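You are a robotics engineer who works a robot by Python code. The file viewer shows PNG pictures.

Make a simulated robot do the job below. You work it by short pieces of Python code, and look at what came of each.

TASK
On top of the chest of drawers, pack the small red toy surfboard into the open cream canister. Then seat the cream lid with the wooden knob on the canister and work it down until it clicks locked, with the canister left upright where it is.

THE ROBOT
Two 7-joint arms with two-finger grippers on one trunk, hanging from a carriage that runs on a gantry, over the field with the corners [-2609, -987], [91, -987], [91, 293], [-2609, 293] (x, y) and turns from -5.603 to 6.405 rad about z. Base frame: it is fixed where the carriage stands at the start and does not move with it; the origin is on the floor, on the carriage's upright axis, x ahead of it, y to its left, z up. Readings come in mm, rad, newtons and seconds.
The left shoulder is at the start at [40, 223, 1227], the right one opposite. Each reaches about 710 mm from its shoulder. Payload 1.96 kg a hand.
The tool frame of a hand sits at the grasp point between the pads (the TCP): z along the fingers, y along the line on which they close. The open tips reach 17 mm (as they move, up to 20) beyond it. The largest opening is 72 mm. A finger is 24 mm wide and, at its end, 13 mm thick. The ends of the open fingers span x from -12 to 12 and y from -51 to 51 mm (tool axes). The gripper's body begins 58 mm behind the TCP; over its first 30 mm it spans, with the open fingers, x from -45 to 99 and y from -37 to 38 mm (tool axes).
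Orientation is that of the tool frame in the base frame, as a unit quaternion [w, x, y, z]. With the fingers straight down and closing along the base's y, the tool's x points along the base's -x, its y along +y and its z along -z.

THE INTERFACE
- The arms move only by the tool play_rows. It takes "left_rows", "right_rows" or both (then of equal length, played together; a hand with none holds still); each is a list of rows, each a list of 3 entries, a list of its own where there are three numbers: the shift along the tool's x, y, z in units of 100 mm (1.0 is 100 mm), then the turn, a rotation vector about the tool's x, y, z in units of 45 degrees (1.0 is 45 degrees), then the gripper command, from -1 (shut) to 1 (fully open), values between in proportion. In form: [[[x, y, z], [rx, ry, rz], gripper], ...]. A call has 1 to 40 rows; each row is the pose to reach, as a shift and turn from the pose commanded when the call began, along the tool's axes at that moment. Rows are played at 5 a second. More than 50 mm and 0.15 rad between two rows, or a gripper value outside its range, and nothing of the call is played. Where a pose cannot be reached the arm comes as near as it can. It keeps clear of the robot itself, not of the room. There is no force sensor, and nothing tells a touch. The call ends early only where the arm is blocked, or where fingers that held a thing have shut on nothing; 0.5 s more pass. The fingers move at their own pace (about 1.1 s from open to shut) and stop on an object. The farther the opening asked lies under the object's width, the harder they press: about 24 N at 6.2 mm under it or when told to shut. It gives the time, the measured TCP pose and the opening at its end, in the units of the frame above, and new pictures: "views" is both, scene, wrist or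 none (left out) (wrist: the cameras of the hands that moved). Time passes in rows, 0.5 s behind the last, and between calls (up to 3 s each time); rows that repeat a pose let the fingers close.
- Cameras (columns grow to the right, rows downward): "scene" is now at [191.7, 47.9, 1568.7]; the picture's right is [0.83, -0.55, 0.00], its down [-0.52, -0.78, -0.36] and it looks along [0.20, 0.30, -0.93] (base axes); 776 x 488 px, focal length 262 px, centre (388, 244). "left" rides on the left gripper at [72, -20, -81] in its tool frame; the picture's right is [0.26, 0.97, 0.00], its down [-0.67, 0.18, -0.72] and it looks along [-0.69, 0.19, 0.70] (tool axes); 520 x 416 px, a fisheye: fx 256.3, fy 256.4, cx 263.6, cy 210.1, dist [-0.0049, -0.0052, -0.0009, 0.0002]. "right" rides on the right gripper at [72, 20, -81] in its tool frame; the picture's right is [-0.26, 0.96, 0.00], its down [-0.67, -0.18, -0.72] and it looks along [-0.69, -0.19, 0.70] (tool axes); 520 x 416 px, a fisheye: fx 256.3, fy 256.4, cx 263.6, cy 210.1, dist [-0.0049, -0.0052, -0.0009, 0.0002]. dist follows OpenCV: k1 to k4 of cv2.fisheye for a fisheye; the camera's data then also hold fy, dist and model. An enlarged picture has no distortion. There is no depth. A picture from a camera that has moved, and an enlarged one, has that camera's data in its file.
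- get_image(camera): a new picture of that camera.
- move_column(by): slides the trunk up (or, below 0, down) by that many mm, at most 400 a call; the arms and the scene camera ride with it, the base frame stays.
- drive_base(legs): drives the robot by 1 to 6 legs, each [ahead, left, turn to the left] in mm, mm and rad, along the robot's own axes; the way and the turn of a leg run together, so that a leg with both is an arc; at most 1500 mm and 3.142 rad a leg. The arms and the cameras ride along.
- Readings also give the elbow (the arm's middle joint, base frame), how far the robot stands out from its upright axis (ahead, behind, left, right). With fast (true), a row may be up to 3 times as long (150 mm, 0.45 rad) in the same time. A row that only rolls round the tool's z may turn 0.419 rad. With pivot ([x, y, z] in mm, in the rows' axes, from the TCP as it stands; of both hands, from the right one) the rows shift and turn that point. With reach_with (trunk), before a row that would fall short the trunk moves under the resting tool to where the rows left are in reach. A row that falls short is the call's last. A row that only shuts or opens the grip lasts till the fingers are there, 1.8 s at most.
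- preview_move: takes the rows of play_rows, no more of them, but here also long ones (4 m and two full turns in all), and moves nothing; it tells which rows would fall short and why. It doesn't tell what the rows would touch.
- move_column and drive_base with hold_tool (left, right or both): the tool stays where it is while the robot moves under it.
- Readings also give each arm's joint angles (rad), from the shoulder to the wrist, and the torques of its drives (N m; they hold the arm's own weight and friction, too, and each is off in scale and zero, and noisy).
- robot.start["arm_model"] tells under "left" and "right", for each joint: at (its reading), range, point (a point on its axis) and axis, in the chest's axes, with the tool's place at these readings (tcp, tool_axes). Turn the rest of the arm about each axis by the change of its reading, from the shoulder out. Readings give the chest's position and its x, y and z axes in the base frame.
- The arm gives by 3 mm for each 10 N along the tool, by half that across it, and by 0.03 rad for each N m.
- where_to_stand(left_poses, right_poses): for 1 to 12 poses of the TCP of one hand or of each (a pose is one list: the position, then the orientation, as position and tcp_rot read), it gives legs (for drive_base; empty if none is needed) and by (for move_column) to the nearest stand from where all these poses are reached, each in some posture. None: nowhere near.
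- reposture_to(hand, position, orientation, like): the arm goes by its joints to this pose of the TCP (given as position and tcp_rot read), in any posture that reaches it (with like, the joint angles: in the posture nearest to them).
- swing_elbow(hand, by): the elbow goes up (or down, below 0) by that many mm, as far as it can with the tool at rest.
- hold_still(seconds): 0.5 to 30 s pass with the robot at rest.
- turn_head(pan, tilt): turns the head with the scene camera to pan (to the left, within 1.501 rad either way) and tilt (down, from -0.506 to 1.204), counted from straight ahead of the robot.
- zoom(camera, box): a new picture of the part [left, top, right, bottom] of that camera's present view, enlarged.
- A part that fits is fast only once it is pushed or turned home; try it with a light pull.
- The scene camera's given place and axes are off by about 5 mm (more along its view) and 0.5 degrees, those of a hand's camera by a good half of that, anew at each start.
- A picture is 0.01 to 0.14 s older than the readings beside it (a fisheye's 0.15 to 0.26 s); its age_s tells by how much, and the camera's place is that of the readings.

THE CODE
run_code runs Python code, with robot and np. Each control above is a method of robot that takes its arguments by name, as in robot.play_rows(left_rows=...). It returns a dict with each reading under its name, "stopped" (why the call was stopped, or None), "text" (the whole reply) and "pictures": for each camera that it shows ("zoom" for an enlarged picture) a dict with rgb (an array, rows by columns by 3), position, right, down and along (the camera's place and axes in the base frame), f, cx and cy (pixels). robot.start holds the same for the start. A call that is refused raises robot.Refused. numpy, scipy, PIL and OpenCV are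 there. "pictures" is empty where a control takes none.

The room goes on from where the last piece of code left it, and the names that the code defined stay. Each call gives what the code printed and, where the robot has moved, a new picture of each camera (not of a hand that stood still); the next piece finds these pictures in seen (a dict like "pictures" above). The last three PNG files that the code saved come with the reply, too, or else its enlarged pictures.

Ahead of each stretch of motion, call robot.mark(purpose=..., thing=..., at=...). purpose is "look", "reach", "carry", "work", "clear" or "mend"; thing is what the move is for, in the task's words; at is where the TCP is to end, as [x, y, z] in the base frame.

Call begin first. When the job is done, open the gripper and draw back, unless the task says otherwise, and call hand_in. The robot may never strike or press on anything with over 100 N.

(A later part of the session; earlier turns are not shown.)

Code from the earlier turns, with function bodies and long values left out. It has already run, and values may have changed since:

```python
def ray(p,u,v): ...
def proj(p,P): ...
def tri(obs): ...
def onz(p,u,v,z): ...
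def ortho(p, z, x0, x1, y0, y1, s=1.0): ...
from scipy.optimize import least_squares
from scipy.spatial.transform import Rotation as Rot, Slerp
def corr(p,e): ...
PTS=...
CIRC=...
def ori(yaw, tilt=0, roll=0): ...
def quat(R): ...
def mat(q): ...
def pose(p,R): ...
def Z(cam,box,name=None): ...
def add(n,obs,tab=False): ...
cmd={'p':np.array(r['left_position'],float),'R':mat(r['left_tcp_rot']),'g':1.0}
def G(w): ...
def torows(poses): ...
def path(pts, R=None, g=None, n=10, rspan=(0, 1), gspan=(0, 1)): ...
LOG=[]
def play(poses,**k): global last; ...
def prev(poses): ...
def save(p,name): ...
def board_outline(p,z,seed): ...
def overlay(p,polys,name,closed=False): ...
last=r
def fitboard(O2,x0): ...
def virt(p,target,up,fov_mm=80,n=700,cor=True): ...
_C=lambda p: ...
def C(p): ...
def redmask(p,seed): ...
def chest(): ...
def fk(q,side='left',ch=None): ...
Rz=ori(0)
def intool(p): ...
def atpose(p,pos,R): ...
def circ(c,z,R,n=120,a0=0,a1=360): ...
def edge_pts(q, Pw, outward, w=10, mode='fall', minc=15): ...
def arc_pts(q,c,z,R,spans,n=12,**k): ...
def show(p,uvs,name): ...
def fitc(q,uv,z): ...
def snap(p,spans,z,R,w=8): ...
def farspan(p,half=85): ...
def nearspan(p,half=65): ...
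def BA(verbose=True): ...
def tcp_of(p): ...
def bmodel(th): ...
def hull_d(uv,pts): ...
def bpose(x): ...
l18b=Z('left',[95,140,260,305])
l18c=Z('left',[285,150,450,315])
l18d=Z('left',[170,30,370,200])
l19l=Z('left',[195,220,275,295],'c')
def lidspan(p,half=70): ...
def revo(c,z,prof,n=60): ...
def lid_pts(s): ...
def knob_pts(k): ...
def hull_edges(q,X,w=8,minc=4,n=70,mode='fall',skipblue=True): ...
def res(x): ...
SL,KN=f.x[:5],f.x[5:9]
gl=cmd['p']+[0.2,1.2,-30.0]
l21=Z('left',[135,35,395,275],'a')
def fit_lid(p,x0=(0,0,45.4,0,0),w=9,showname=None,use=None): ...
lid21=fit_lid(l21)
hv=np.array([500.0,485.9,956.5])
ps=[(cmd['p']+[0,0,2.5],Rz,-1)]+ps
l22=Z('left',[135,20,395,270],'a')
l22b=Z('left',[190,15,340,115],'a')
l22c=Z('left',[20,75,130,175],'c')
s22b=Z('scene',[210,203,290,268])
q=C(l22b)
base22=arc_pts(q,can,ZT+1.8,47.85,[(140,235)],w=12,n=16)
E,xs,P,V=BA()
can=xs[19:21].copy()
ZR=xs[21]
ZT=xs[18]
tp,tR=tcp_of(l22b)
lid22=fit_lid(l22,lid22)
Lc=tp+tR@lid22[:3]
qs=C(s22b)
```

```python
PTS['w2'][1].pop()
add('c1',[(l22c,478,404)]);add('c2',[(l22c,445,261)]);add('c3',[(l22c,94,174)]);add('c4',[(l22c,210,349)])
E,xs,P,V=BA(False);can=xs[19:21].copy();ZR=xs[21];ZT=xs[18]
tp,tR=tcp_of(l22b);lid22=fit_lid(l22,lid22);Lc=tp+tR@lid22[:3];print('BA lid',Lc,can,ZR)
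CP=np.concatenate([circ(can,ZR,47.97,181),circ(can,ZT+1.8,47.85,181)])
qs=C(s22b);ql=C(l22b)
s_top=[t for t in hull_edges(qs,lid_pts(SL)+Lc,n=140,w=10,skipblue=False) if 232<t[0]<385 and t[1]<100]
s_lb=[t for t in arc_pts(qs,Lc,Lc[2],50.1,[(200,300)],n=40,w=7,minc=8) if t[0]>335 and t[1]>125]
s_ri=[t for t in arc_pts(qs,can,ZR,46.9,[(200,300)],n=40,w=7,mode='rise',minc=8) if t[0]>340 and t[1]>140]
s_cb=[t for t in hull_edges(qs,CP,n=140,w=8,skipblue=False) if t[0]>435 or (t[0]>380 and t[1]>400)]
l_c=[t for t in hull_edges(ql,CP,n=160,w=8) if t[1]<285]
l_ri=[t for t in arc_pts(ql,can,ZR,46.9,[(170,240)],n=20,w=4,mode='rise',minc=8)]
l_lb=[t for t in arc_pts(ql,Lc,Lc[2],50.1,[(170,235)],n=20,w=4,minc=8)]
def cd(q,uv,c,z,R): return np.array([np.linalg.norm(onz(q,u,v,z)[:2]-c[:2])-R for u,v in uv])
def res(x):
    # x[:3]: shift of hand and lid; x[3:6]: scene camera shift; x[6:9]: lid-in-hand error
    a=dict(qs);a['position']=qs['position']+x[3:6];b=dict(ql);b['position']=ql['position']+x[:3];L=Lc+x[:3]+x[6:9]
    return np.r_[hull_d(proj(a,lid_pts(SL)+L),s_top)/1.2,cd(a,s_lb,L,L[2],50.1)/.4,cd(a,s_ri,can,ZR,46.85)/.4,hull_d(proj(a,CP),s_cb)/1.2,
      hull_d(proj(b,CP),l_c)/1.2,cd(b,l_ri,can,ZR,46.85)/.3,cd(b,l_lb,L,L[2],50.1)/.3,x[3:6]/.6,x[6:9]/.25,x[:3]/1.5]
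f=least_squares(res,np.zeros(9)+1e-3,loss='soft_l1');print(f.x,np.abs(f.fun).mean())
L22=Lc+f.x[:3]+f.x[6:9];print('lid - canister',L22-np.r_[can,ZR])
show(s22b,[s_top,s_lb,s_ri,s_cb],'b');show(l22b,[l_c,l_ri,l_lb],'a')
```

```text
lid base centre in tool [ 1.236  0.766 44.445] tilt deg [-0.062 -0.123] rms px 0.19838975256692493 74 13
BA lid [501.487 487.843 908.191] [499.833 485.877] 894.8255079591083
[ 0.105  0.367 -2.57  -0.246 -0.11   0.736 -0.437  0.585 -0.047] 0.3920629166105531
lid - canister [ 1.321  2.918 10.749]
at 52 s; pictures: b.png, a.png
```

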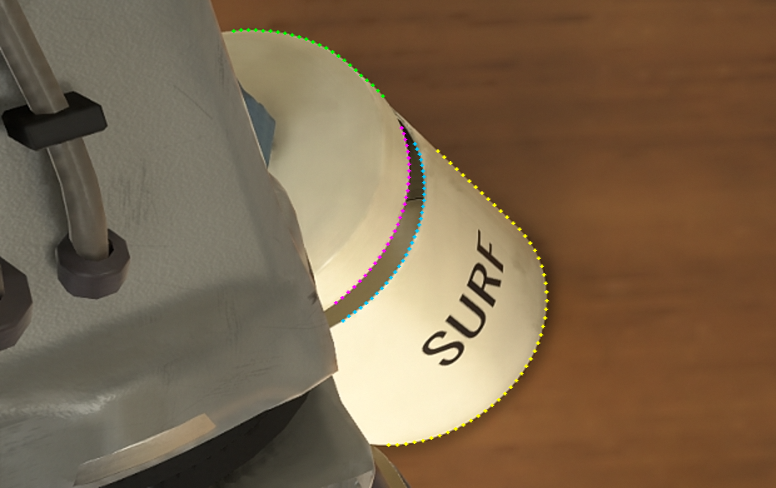

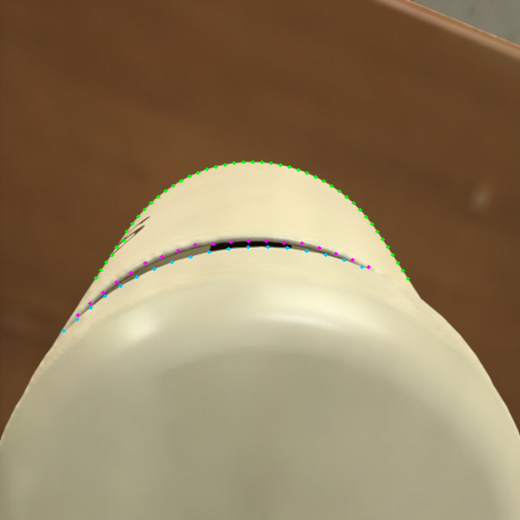

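```python
p1=cmd['p']+[-1.4,-2.5,-9.0]
r=play(path([cmd['p']+[-1.4,-2.5,-3],p1],n=3))
def align(guess,names=('a','b')):
    lw=Z('left',[135,20,395,270]);lb=Z('left',[180,20,350,130]);sb=Z('scene',[210,203,290,268])
    li=fit_lid(lw,lid22,use=lambda u,v:v>195)
    R=mat(last['left_tcp_rot']);Lc=np.array(guess,float);tp=Lc-R@li[:3]
    ql=atpose(lb,tp,R);qs=corr(sb,E['scene']);qs['cam']='virt'
    x=np.zeros(14)+1e-3
    def cams(x):
        a=dict(qs);a['position']=qs['position']+x[3:6];b=atpose(lb,tp+x[:3],Rot.from_rotvec(x[9:12]/1000).as_matrix()@R);return a,b,Lc+x[:3]+x[6:9],np.r_[x[12:14],0]
    for it in range(2):
        a,b,L,dc=cams(x);w=12 if it==0 else 6
        u0=proj(a,L+[0,0,15])[0]
        s_top=[t for t in hull_edges(a,lid_pts(SL)+L,n=140,w=w,skipblue=False,minc=10) if u0[0]+22<t[0] and t[1]<u0[1]-75]
        s_cb=[t for t in hull_edges(a,CP+dc,n=140,w=w,skipblue=False) if t[0]>455 or (t[0]>390 and t[1]>400)]
        LH=proj(b,lid_pts(SL)+L);l_c=[t for t in hull_edges(b,CP+dc,n=160,w=w) if hull_d(LH,[t])[0]>8]
        def res(x):
            a,b,L,dc=cams(x)
            return np.r_[hull_d(proj(a,lid_pts(SL)+L),s_top)/1.2,hull_d(proj(a,CP+dc),s_cb)/1.2,hull_d(proj(b,CP+dc),l_c)/1.2,x[3:6]/.6,x[6:9]/.25,x[:3]/2,x[9:12]/1.5,x[12:14]/.5]
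        f=least_squares(res,x,loss='soft_l1');x=f.x
    a,b,L,dc=cams(x);print(x,np.abs(f.fun).mean());print('lid - canister',L-np.r_[can,ZR]-dc)
    overlay(a,[circ(can+dc[:2],ZR,48),circ(L,L[2],50.1),circ(L,L[2]+15.1,50.1),circ(can+dc[:2],ZT+1.8,47.85)],names[1])
    show(lb,[l_c],names[0])
    return L,lw,lb,sb
L23,l23,l23b,s23b=align(np.r_[can,ZR+2.5]);save(s23b,'c')
```

```text
t: 52.7
view 23 cmd [498.6 483.4 947.5] meas [498.3, 483.8, 945.6] diff [-0.3  0.4 -1.9] rot err deg [ 0.     0.115 -0.115] w 17.2
q [2.653, 0.401, -1.759, 2.421, -0.595, -0.356, -0.499] tau [1.4, -7.15, -2.37, -2.92, 0.01, 0.0, -0.08] elbow [458.9, 330.3, 1331.1] chest [84.5, 280.1, 1127.7]
lid base centre in tool [ 1.183  0.778 44.485] tilt deg [-0.087 -0.15 ] rms px 0.17461347224391943 51 13
[-1.13  -1.116  1.561 -0.003  0.154 -0.134  0.034  0.021  0.034 -0.176
  0.245  0.005  0.064 -0.043] 0.16320249692181046
lid - canister [-1.16  -1.052  4.095]
at 53 s; pictures: scene, left, b.png, a.png, c.png
```

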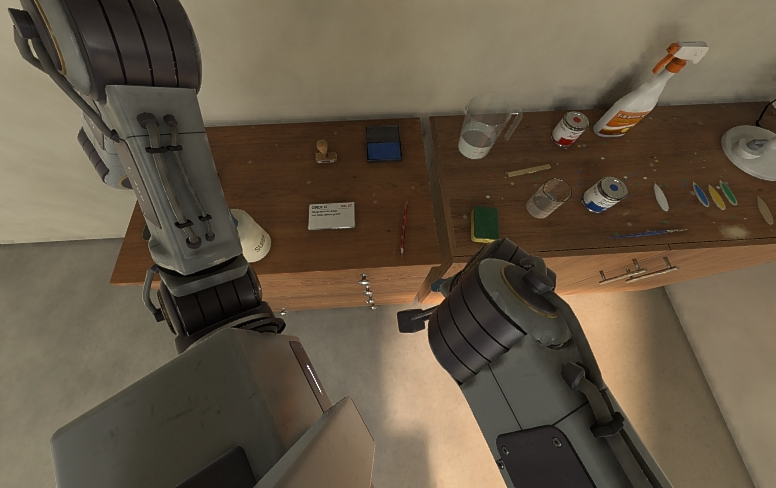

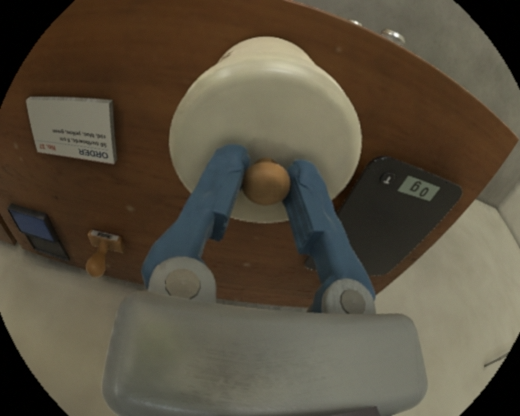

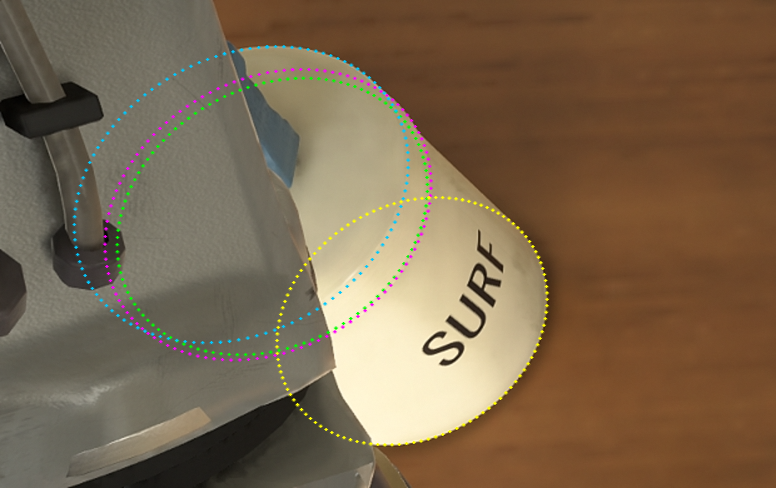

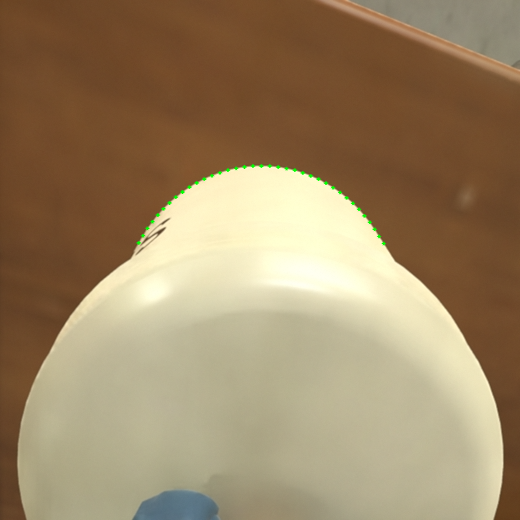

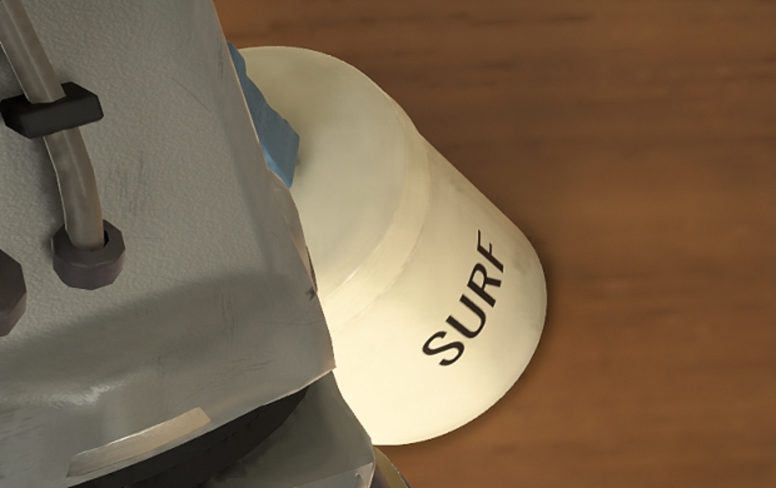

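```python
print(fk(last['left_joint angles'])[0])
p0=cmd['p']+[1.2,1.0,0]
r=play([(p0+[0,0,-1.2],Rz,-1),(p0+[0,0,-3.2],Rz,-1),(p0+[0,0,-5.5],Rz,-1),(p0+[0,0,-8],Rz,-1),(p0+[0,0,-10],Rz,-1)])
print(fk(last['left_joint angles'])[0])
L24,l24,l24b,s24b=align(np.r_[can,last['left_position'][2]-45.5]);save(s24b,'c')
def force(r,ref):
    p,R,pts,ax=fk(r['left_joint angles']);J=np.array([np.cross(a,p-o)/1000 for a,o in zip(ax,pts)])
    dt=np.array(r['left_joint torques'])-np.array(ref)
    return -np.linalg.lstsq(J,dt,rcond=None)[0]
tau0=np.mean([r_['left_joint torques'] for v_,_,r_ in LOG if v_ in (17,22,23)],0)
print('force on tool',force(last,tau0))
```

```text
[499.865 483.712 945.875]
t: 54.1
view 24 cmd [499.8 484.4 937.5] meas [500.4, 484.7, 934.0] diff [ 0.6  0.3 -3.5] rot err deg [ 0.     0.115 -0.115] w 17.2
q [2.651, 0.445, -1.737, 2.41, -0.588, -0.318, -0.499] tau [1.04, -7.26, -2.34, -2.21, 0.07, -0.03, -0.05] elbow [465.0, 339.7, 1326.0] chest [84.5, 280.0, 1127.6]
[500.95  485.291 935.28 ]
lid base centre in tool [ 1.194  0.774 44.469] tilt deg [-0.064 -0.145] rms px 0.19516275654552828 51 13
[-0.115  0.459  0.226 -0.044  0.092 -0.129  0.079 -0.079  0.001  0.395
  0.371 -0.009  0.038 -0.092] 0.1851477161931028
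lid - canister [-0.075  0.472 -6.098]
force on tool [0.645 0.755 0.129]
at 54 s; pictures: scene, left, b.png, a.png, c.png
```

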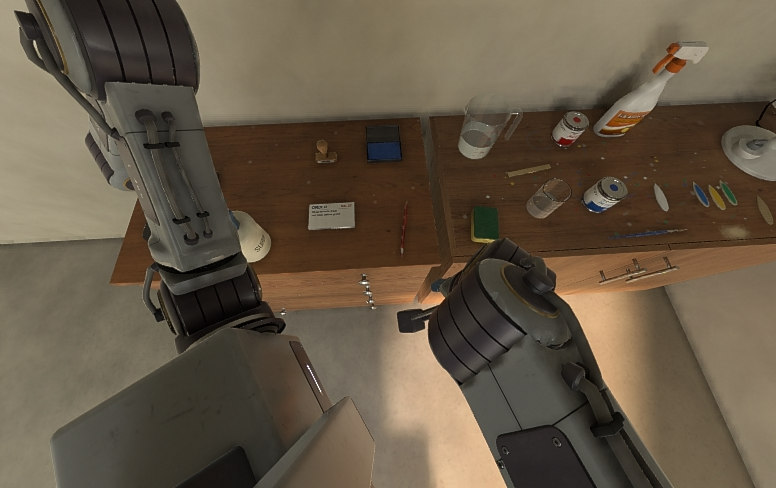

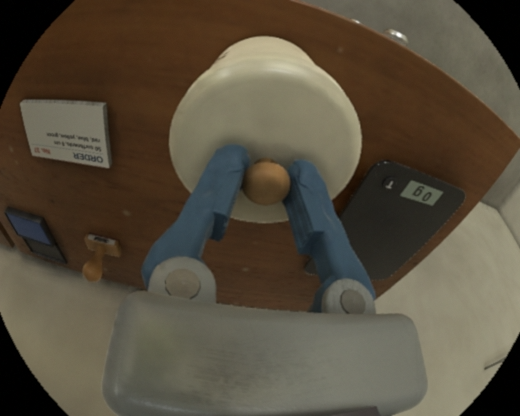

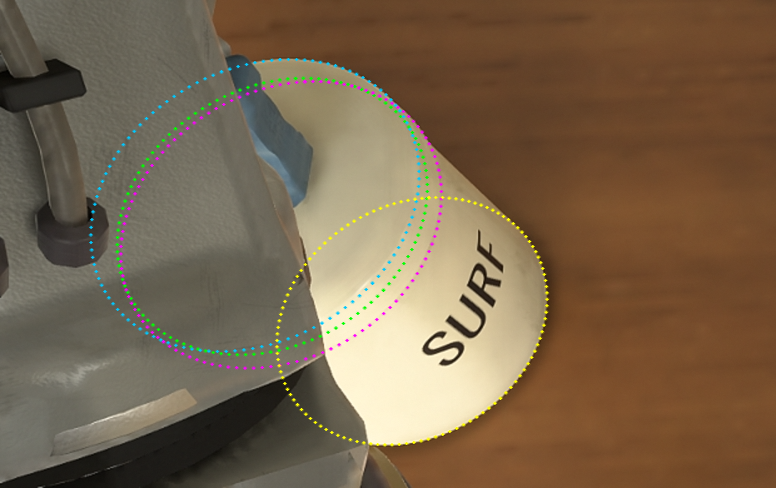

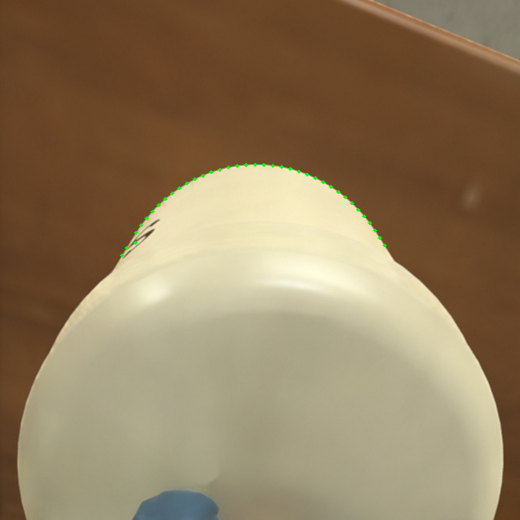

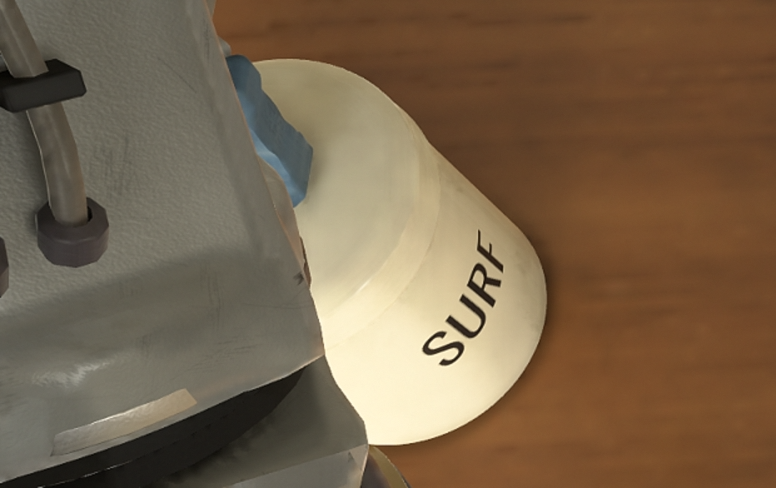

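```python
p1=cmd['p']+[0,-0.2,-16]
robot.mark(purpose='work',thing='cream lid with the wooden knob',at=[499.8,484.5,925.0])
r=play(path([p1],n=6))
print(fk(last['left_joint angles'])[0]);print('force on tool',force(last,tau0))
L25,l25,l25b,s25b=align(np.r_[can,last['left_position'][2]-45.5]);save(s25b,'c')
```

```text
t: 55.6
view 25 cmd [499.8 484.2 921.5] meas [501.9, 484.9, 926.7] diff [2.1 0.7 5.2] rot err deg [0.    0.115 0.   ] w 17.2
q [2.644, 0.476, -1.71, 2.409, -0.579, -0.281, -0.496] tau [1.64, -3.55, 0.03, -1.63, -0.23, 0.55, -0.07] elbow [471.7, 342.1, 1321.0] chest [85.1, 280.5, 1128.0]
[501.327 484.996 926.782]
force on tool [-3.212  0.251 21.455]
lid base centre in tool [ 1.179  0.657 44.255] tilt deg [ 0.01  -0.215] rms px 0.18467869132724957 51 13
[ 0.145  0.097 -0.455  0.23   0.22  -0.037  0.093 -0.021  0.039  0.074
  0.354  0.004 -0.167 -0.157] 0.17899593315831552
lid - canister [  0.404   0.233 -14.042]
at 56 s; pictures: scene, left, b.png, a.png, c.png
```

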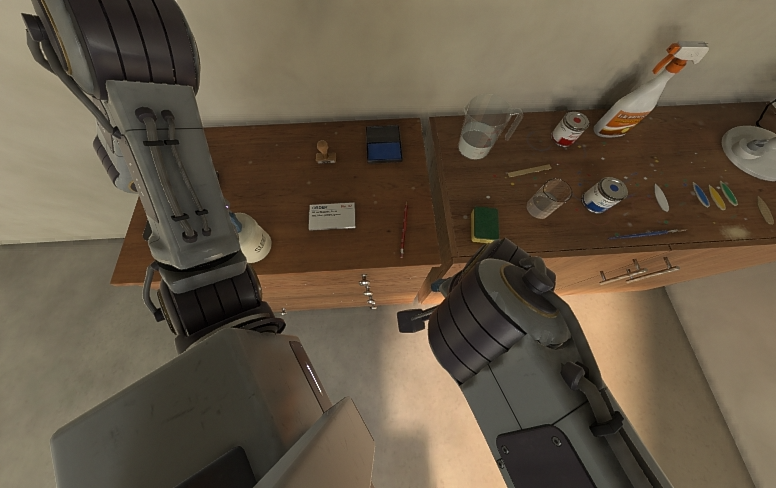

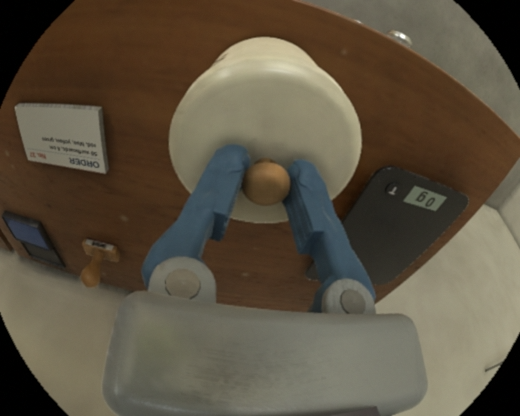

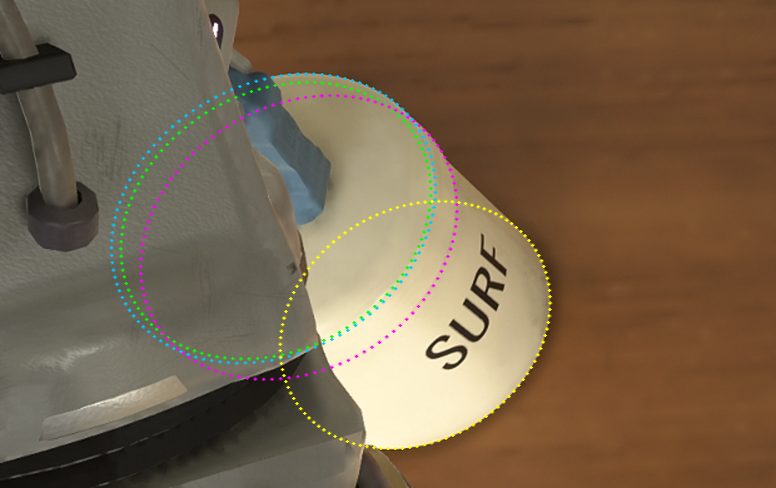

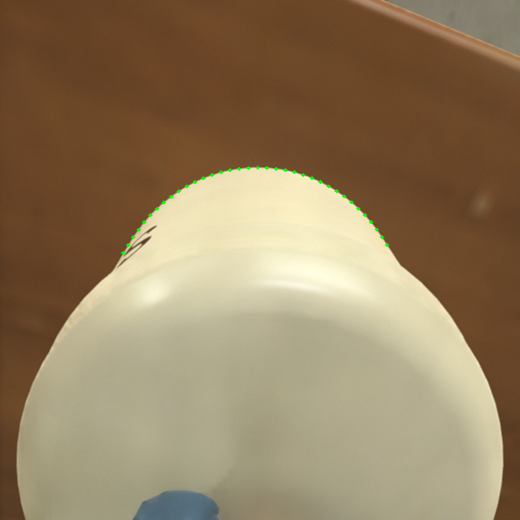

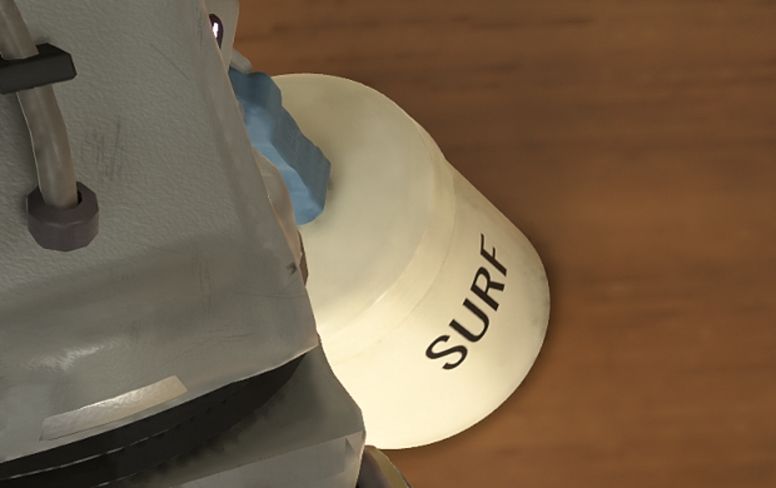

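```python
r=play(path([cmd['p']+[0,0,-6.5]],n=3))
print(fk(last['left_joint angles'])[0]);print('force on tool',force(last,tau0))
L26,l26,l26b,s26b=align(np.r_[can,last['left_position'][2]-45.5]);save(s26b,'c')
```

```text
STOPPED t: 56.8
left_position: [501.7, 484.8, 926.7]
left_tcp_rot: [0.0, 0.001, 1.0, 0.001]
left_gripper_width: 17.2
left_joint angles: [2.646, 0.471, -1.716, 2.41, -0.581, -0.283, -0.497]
left_joint torques: [1.02, -6.87, -1.79, -1.35, -0.1, -0.31, -0.12]
left_elbow: [469.9, 340.8, 1319.3]
right_position: [270.0, 31.0, 1059.9]
right_tcp_rot: [0.001, 0.499, 0.867, 0.0]
right_gripper_width: 72.2
right_joint angles: [2.485, -0.098, 1.223, 1.634, 1.028, -0.876, 0.246]
right_joint torques: [9.32, 6.24, 2.88, -4.35, 0.07, -0.09, 0.02]
right_elbow: [37.0, 19.6, 1320.9]
left joints allow a turn about the tool's z of: [2.443, -3.491]
trunk travel left (down, up): [-450.0, 390.0]
robot x, y, heading: [85.6, 279.2, -1.044]
stands out: [354.0, 94.0, 510.0, 278.0]
chest position: [84.5, 280.3, 1126.3]
chest axes: [[0.5006, -0.8657, 0.0], [0.8657, 0.5006, 0.0003], [-0.0003, -0.0002, 1.0]]
head pan, tilt: [0.984, 1.197]
stopped in row 3 (left hand): the arm was blocked; the commanded pose is now the measured one
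t: 56.8
view 26 cmd [499.8 484.2 915. ] meas [501.7, 484.8, 926.7] diff [ 1.9  0.6 11.7] rot err deg [ 0.115  0.    -0.115] w 17.2
q [2.646, 0.471, -1.716, 2.41, -0.581, -0.283, -0.497] tau [1.02, -6.87, -1.79, -1.35, -0.1, -0.31, -0.12] elbow [469.9, 340.8, 1319.3] chest [84.5, 280.3, 1126.3]
[501.126 485.229 926.477]
force on tool [1.969 2.334 0.943]
lid base centre in tool [ 1.162  0.644 44.1  ] tilt deg [ 0.051 -0.201] rms px 0.18833385579157635 51 13
[ 0.088 -0.008 -0.354  0.137  0.185 -0.055  0.089 -0.01   0.044  0.021
  0.347  0.008 -0.1   -0.126] 0.17721979034943167
lid - canister [  0.276   0.108 -13.936]
at 57 s; pictures: scene, b.png, a.png, c.png
```

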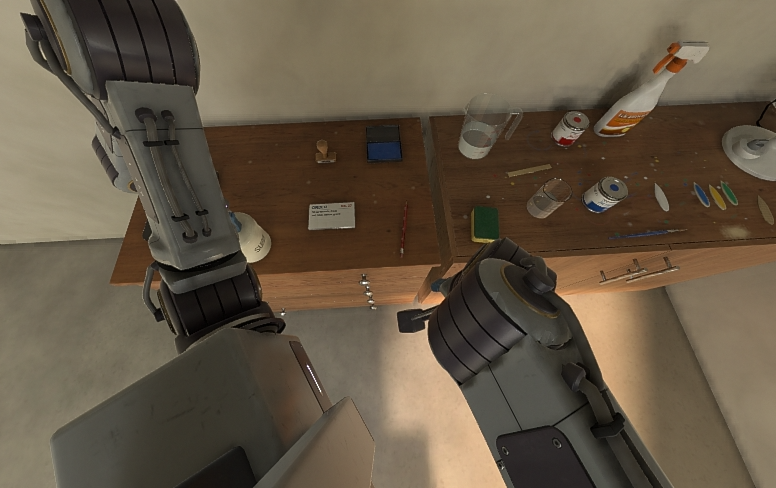

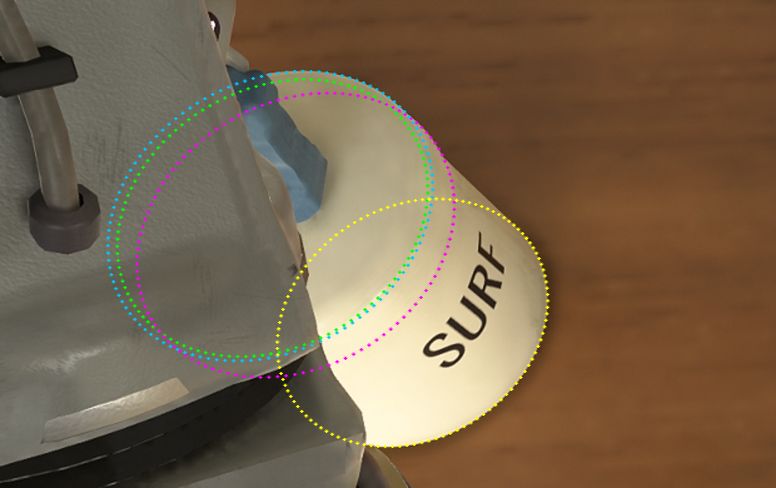

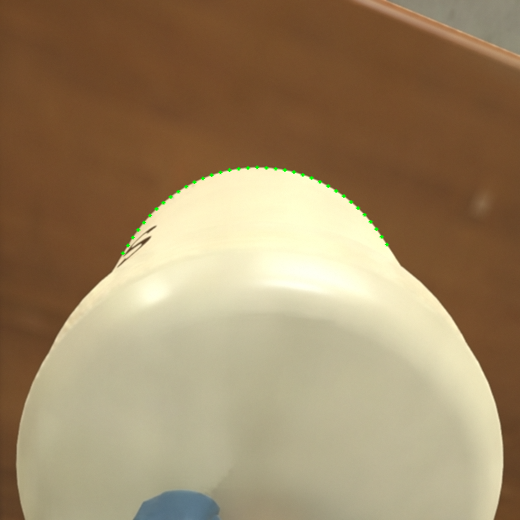

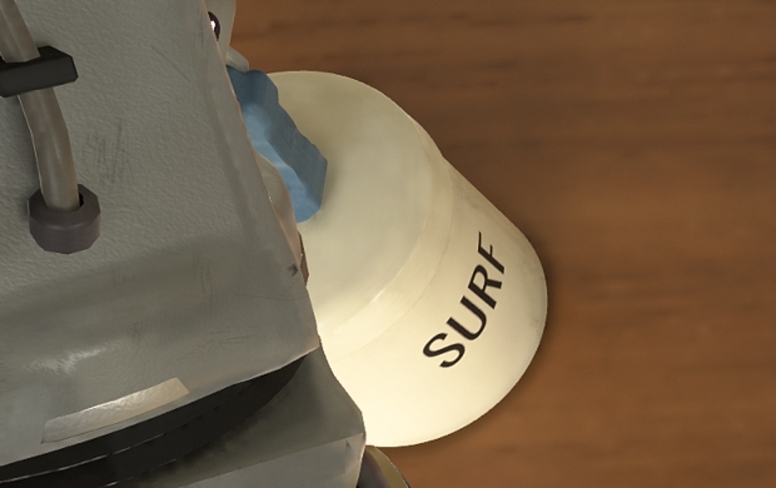

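```python
cmd['p']=np.array([501.2,485.0,926.4]);cmd['R']=mat(last['left_tcp_rot']);Rc=cmd['R'].copy();seat=cmd['p'].copy()
robot.mark(purpose='work',thing='cream lid with the wooden knob',at=(seat+[0,0,6]).tolist())
r=play(path([seat+[0,0,6]],n=3))
print(fk(last['left_joint angles'])[0]);print('force on tool',force(last,tau0))
l27=Z('left',[135,20,395,270]);l27b=Z('left',[180,20,350,130]);s27b=Z('scene',[210,203,290,268])
fit_lid(l27,lid22,use=lambda u,v:v>195)
def anag(a,b): 
    g=lambda p:p['rgb'].mean(2)/p['rgb'].mean()*120
    return np.clip(np.stack([g(a),g(b),g(b)],2),0,255).astype(np.uint8)
save(anag(l26b,l27b),'a');save(anag(s26b,s27b),'b');save(s27b,'c')
```

```text
t: 57.8
view 27 cmd [501.2 485.  932.4] meas [499.9, 483.6, 931.9] diff [-1.3 -1.4 -0.5] rot err deg [-0.114  0.115  0.   ] w 17.2
q [2.649, 0.45, -1.73, 2.416, -0.586, -0.305, -0.501] tau [1.83, -8.16, -2.84, -2.1, -0.08, -0.15, -0.08] elbow [468.1, 337.9, 1325.8] chest [83.8, 279.9, 1127.3]
[499.279 483.958 932.632]
force on tool [ 1.411  2.391 -5.303]
lid base centre in tool [ 1.187  0.65  44.12 ] tilt deg [ 0.047 -0.185] rms px 0.1897626611138321 51 13
at 58 s; pictures: scene, left, a.png, b.png, c.png
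```

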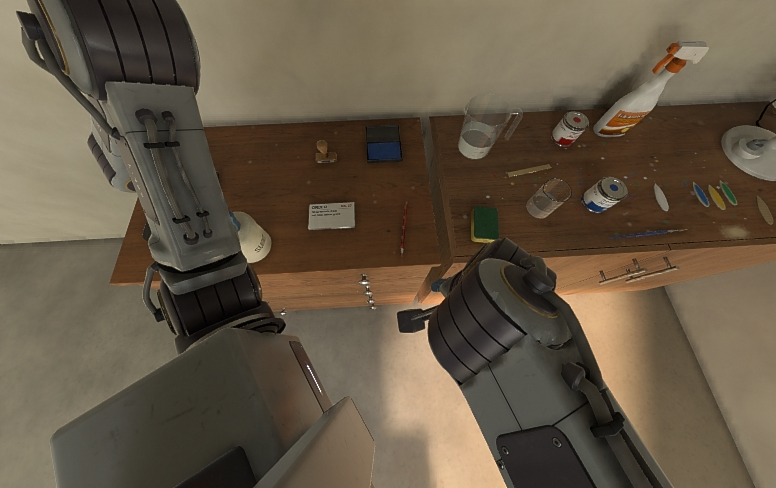

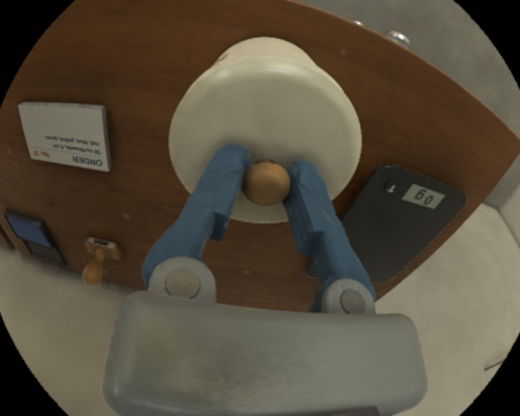

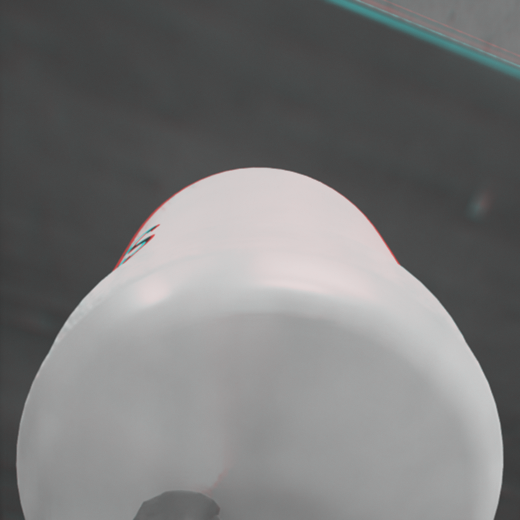

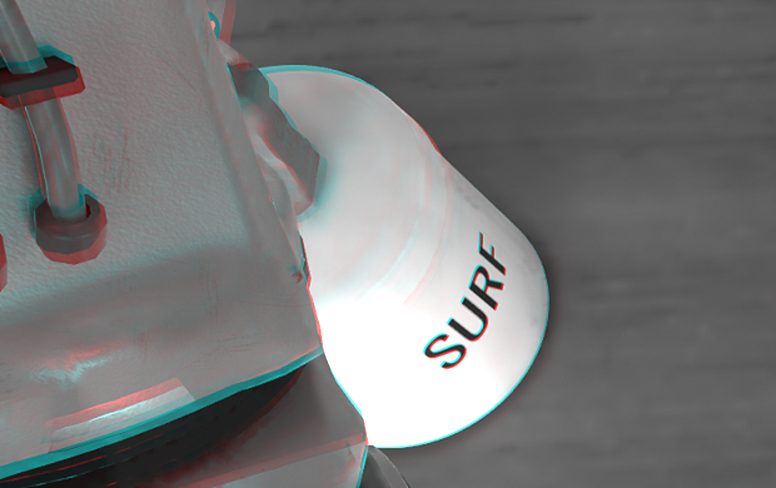

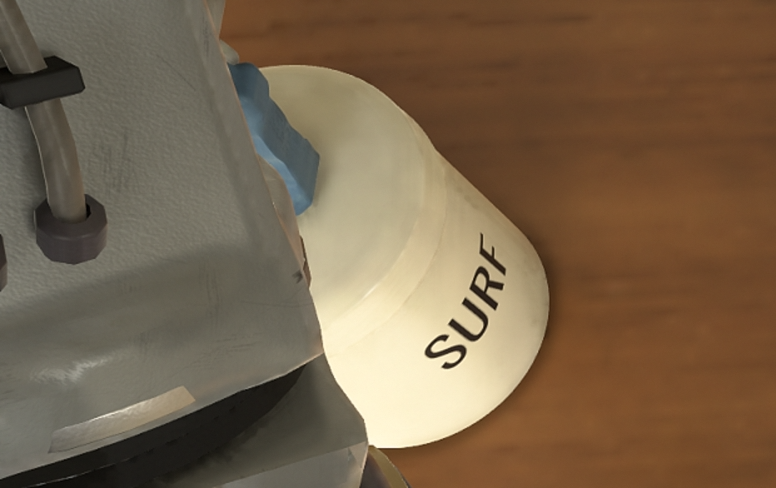

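```python
top=seat+[0,0,30]
robot.mark(purpose='mend',thing='cream lid with the wooden knob',at=top.tolist())
r=play(path([top],n=4))
print(fk(last['left_joint angles'])[0]);print('force on tool',force(last,tau0))
L28,l28,l28b,s28b=align(np.r_[can,last['left_position'][2]-45.3]);save(s28b,'c')
```

```text
t: 59.1
view 28 cmd [501.2 485.  956.4] meas [499.0, 483.9, 955.9] diff [-2.2 -1.1 -0.5] rot err deg [-0.114  0.115  0.   ] w 17.2
q [2.66, 0.361, -1.784, 2.421, -0.6, -0.403, -0.501] tau [1.84, -7.92, -2.72, -2.81, -0.07, -0.17, -0.11] elbow [450.7, 326.3, 1337.4] chest [83.8, 279.9, 1127.3]
[499.177 483.434 956.537]
force on tool [-0.151  1.477 -2.924]
lid base centre in tool [ 1.195  0.649 44.114] tilt deg [ 0.046 -0.198] rms px 0.19777505248606175 51 13
[-0.33  -0.285  0.054  0.661  0.559  0.154 -0.004  0.074  0.042 -0.379
  0.2    0.002 -0.353 -0.315] 0.24446284965558387
lid - canister [ 0.019  0.103 15.871]
at 59 s; pictures: scene, left, b.png, a.png, c.png
```

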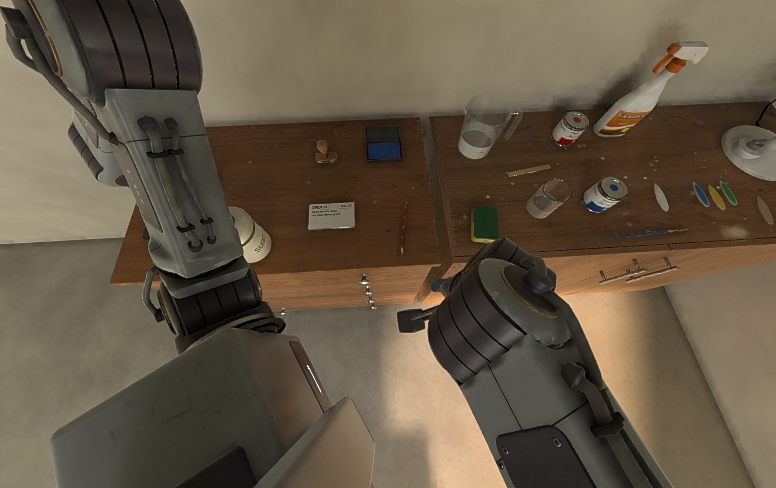

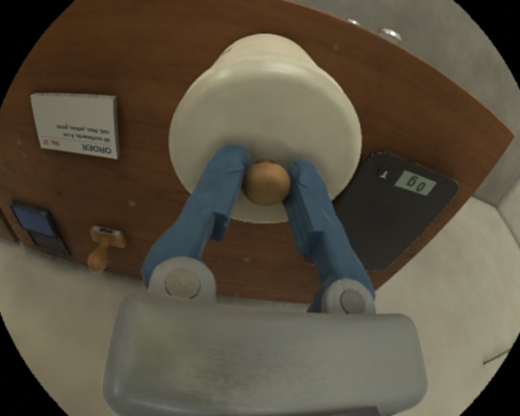

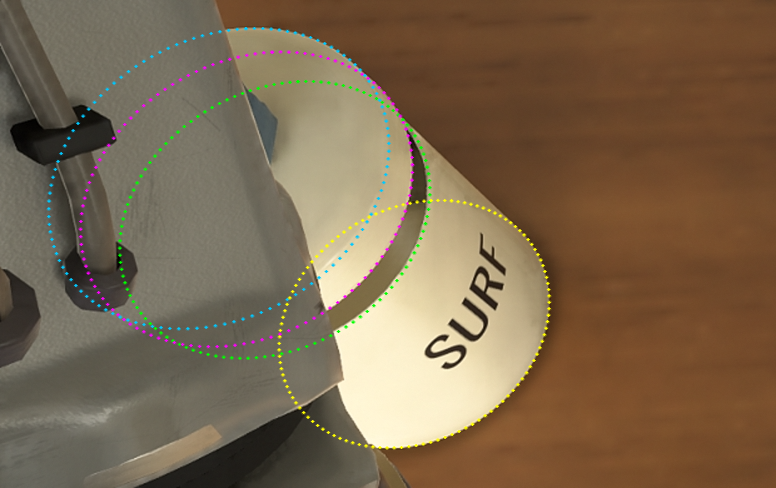

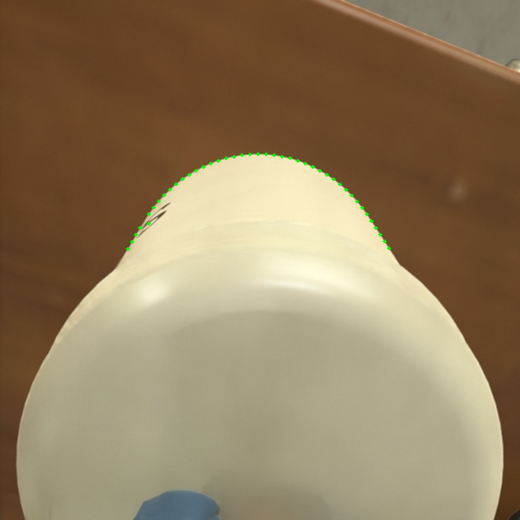

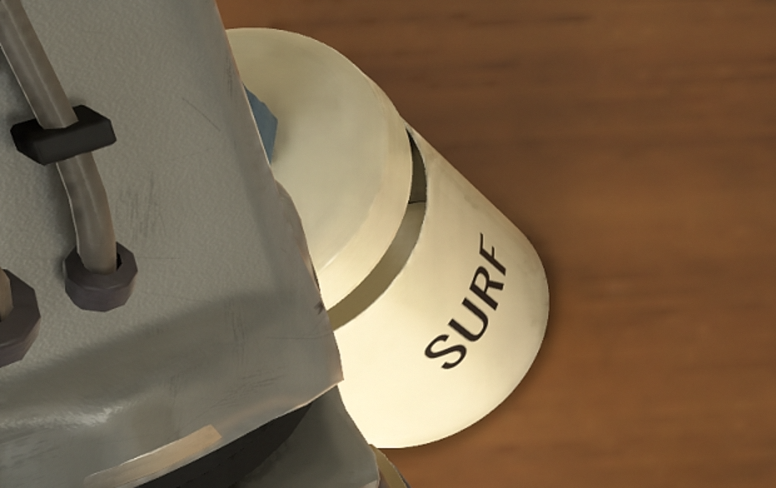

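```python
robot.mark(purpose='work',thing='cream lid with the wooden knob',at=seat.tolist())
r=play(path([seat+[0,0,9]],n=5))
F=force(last,tau0);print('force on tool',F)
if F[2]<7:
    ps=path([seat+[0,0,-9]],n=6);ps+=[ps[-1]]*2
    r=play(ps);print(fk(last['left_joint angles'])[0]);print('force on tool',force(last,tau0))
L29,l29,l29b,s29b=align(np.r_[can,last['left_position'][2]-45.3]);save(s29b,'c')
```

```text
t: 60.5
view 29 cmd [501.2 485.  935.4] meas [499.8, 484.3, 933.6] diff [-1.4 -0.7 -1.8] rot err deg [-0.115  0.     0.   ] w 17.2
q [2.651, 0.442, -1.735, 2.417, -0.586, -0.312, -0.503] tau [1.38, -7.26, -2.74, -2.55, -0.02, -0.28, -0.05] elbow [468.5, 334.4, 1325.1] chest [84.0, 279.9, 1127.4]
force on tool [ 0.507  0.553 -0.698]
t: 62.2
view 30 cmd [501.2 485.  917.4] meas [500.1, 485.5, 926.8] diff [-1.1  0.5  9.4] rot err deg [-0.229  0.23  -0.114] w 17.2
q [2.649, 0.478, -1.716, 2.41, -0.579, -0.283, -0.501] tau [1.74, -2.23, 0.25, -1.74, 0.15, 1.22, -0.07] elbow [471.6, 342.1, 1320.8] chest [86.0, 280.3, 1127.4]
[501.288 485.177 926.262]
force on tool [-4.851 -1.966 29.4  ]
lid base centre in tool [ 1.201  0.656 44.098] tilt deg [ 0.014 -0.174] rms px 0.1960551260349348 51 13
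[ 0.001  0.092 -0.748  0.599  0.251  0.084  0.068 -0.009  0.034  0.063
  0.274 -0.003 -0.364 -0.177] 0.18631006360224459
lid - canister [  0.434   0.259 -14.04 ]
at 62 s; pictures: scene, left, b.png, a.png, c.png
```

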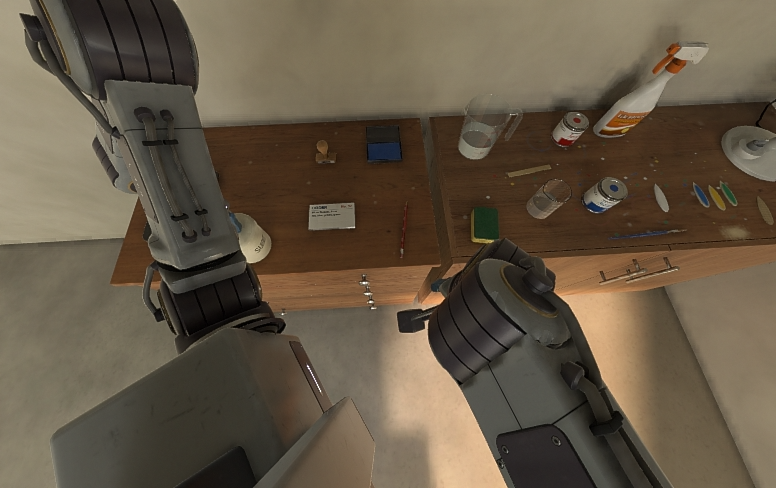

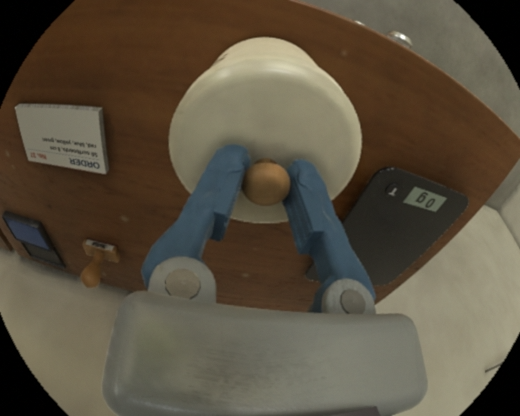

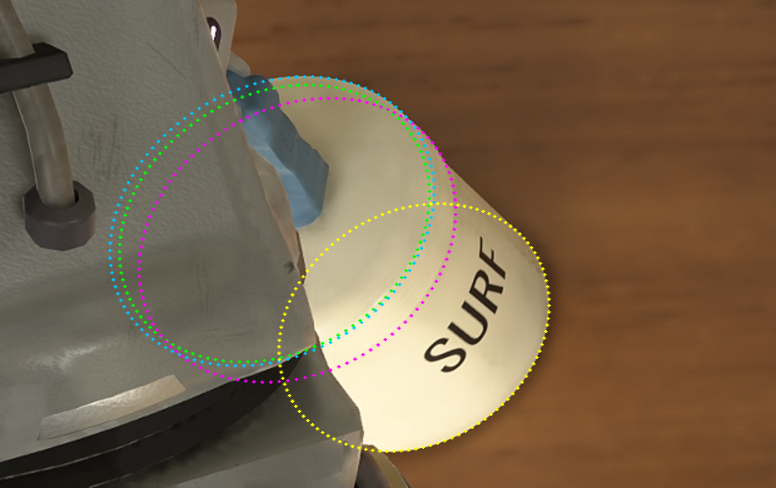

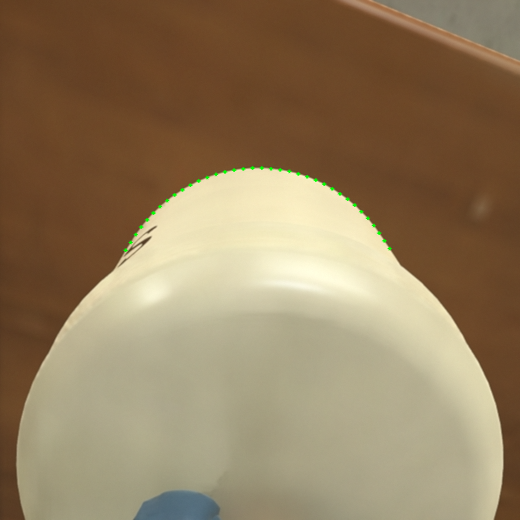

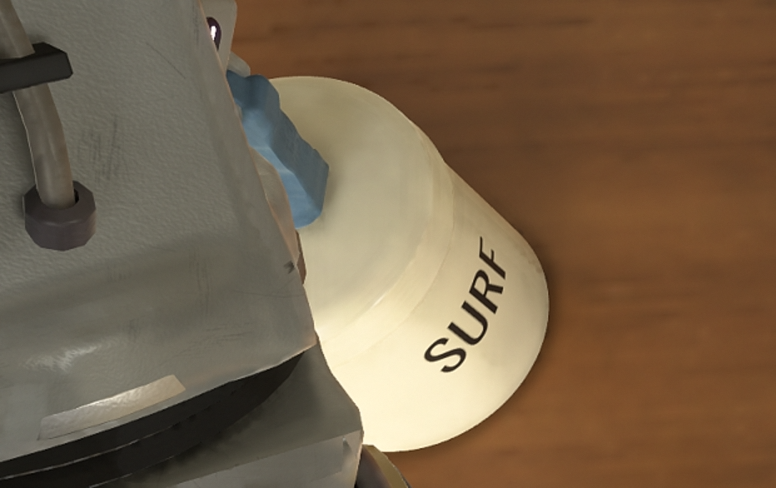

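```python
robot.mark(purpose='work',thing='cream lid with the wooden knob',at=(seat+[0,0,6]).tolist())
r=play(path([seat+[0,0,6]],n=5))
print(fk(last['left_joint angles'])[0]);print('force on tool',force(last,tau0))
l31=Z('left',[135,20,395,270]);l31b=Z('left',[180,20,350,130]);s31b=Z('scene',[210,203,290,268])
fit_lid(l31,lid22,use=lambda u,v:v>195)
save(anag(l29b,l31b),'a');save(anag(s27b,s31b),'b');save(s31b,'c')
```

```text
t: 63.6
view 31 cmd [501.2 485.  932.4] meas [501.0, 485.5, 931.4] diff [-0.2  0.5 -1. ] rot err deg [-0.115  0.     0.   ] w 17.2
q [2.653, 0.459, -1.73, 2.41, -0.583, -0.302, -0.501] tau [1.25, -8.35, -2.65, -2.61, -0.06, -0.17, -0.04] elbow [470.3, 340.0, 1326.3] chest [84.1, 280.4, 1127.2]
[500.209 485.911 931.193]
force on tool [ 0.595  1.634 -5.051]
lid base centre in tool [ 1.212  0.657 44.084] tilt deg [ 0.023 -0.154] rms px 0.19312221131383467 51 13
at 64 s; pictures: scene, left, a.png, b.png, c.png
```

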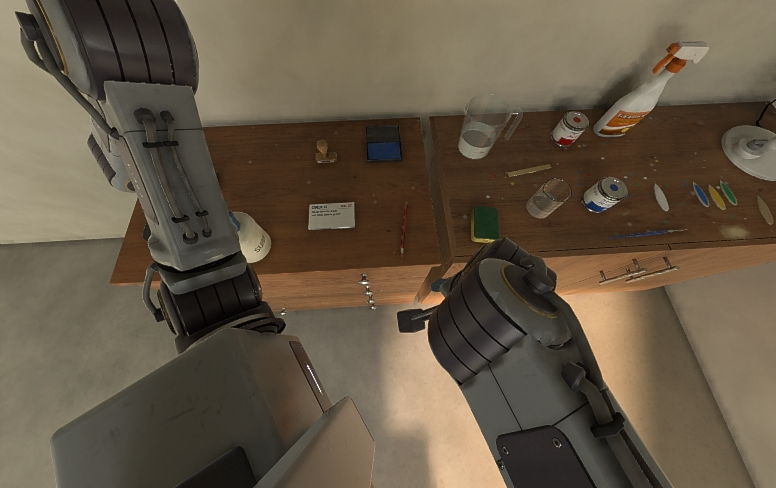

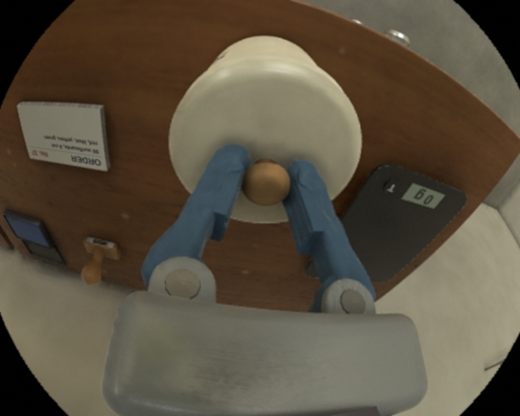

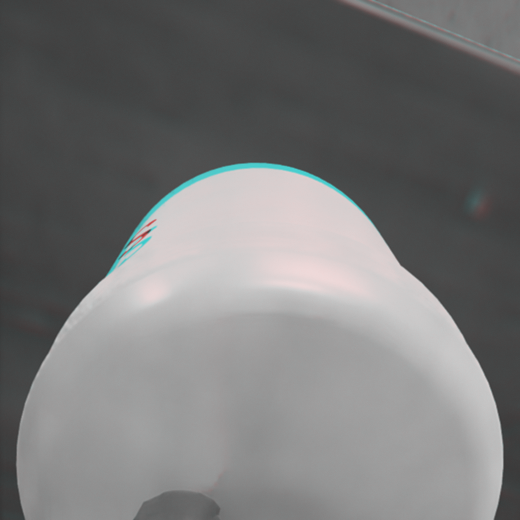

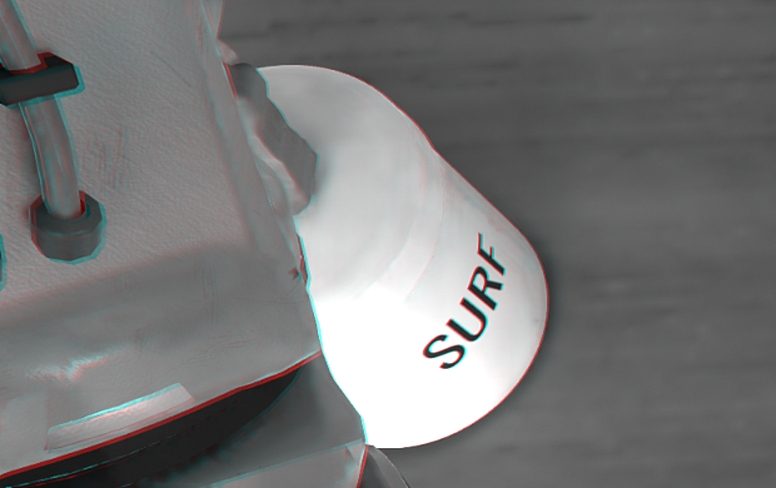

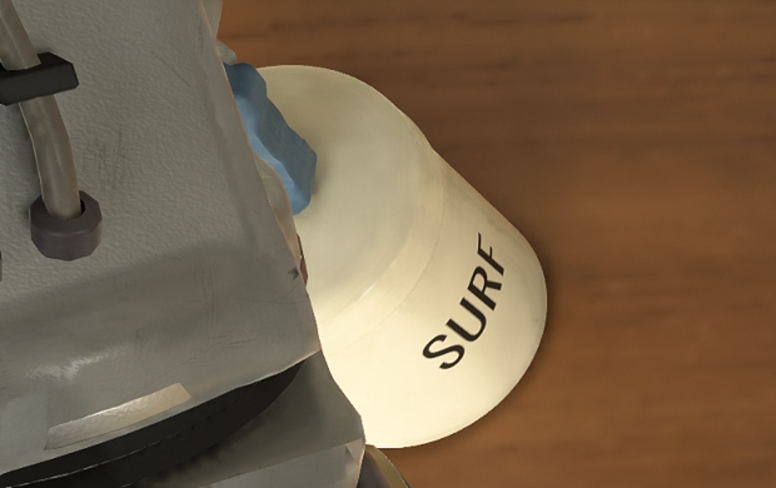

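```python
L31,l31,l31b,s31b=align(np.r_[can,last['left_position'][2]-45.3])
def enh(p,lo=2,hi=99.7,g=1.0):
    im=p['rgb'].astype(float);a,b=np.percentile(im,[lo,hi]);return (np.clip((im-a)/(b-a),0,1)**g*255).astype(np.uint8)
save(np.concatenate([enh(l18b,g=.7),enh(l18c,g=.7)],1),'a');save(np.concatenate([enh(l18d,g=2.5),enh(l19l,g=1.5)],1),'b');save(enh(s31b,g=2),'c')
```

```text
lid base centre in tool [ 1.219  0.657 44.082] tilt deg [ 0.013 -0.157] rms px 0.15258511524903184 51 13
[ 0.01   0.616 -0.352  0.663  0.137  0.035  0.048  0.014  0.037 -0.037
  0.223  0.012 -0.394 -0.134] 0.23459836045059554
lid - canister [ 0.452  0.764 -9.041]
at 64 s; pictures: a.png, b.png, c.png
```

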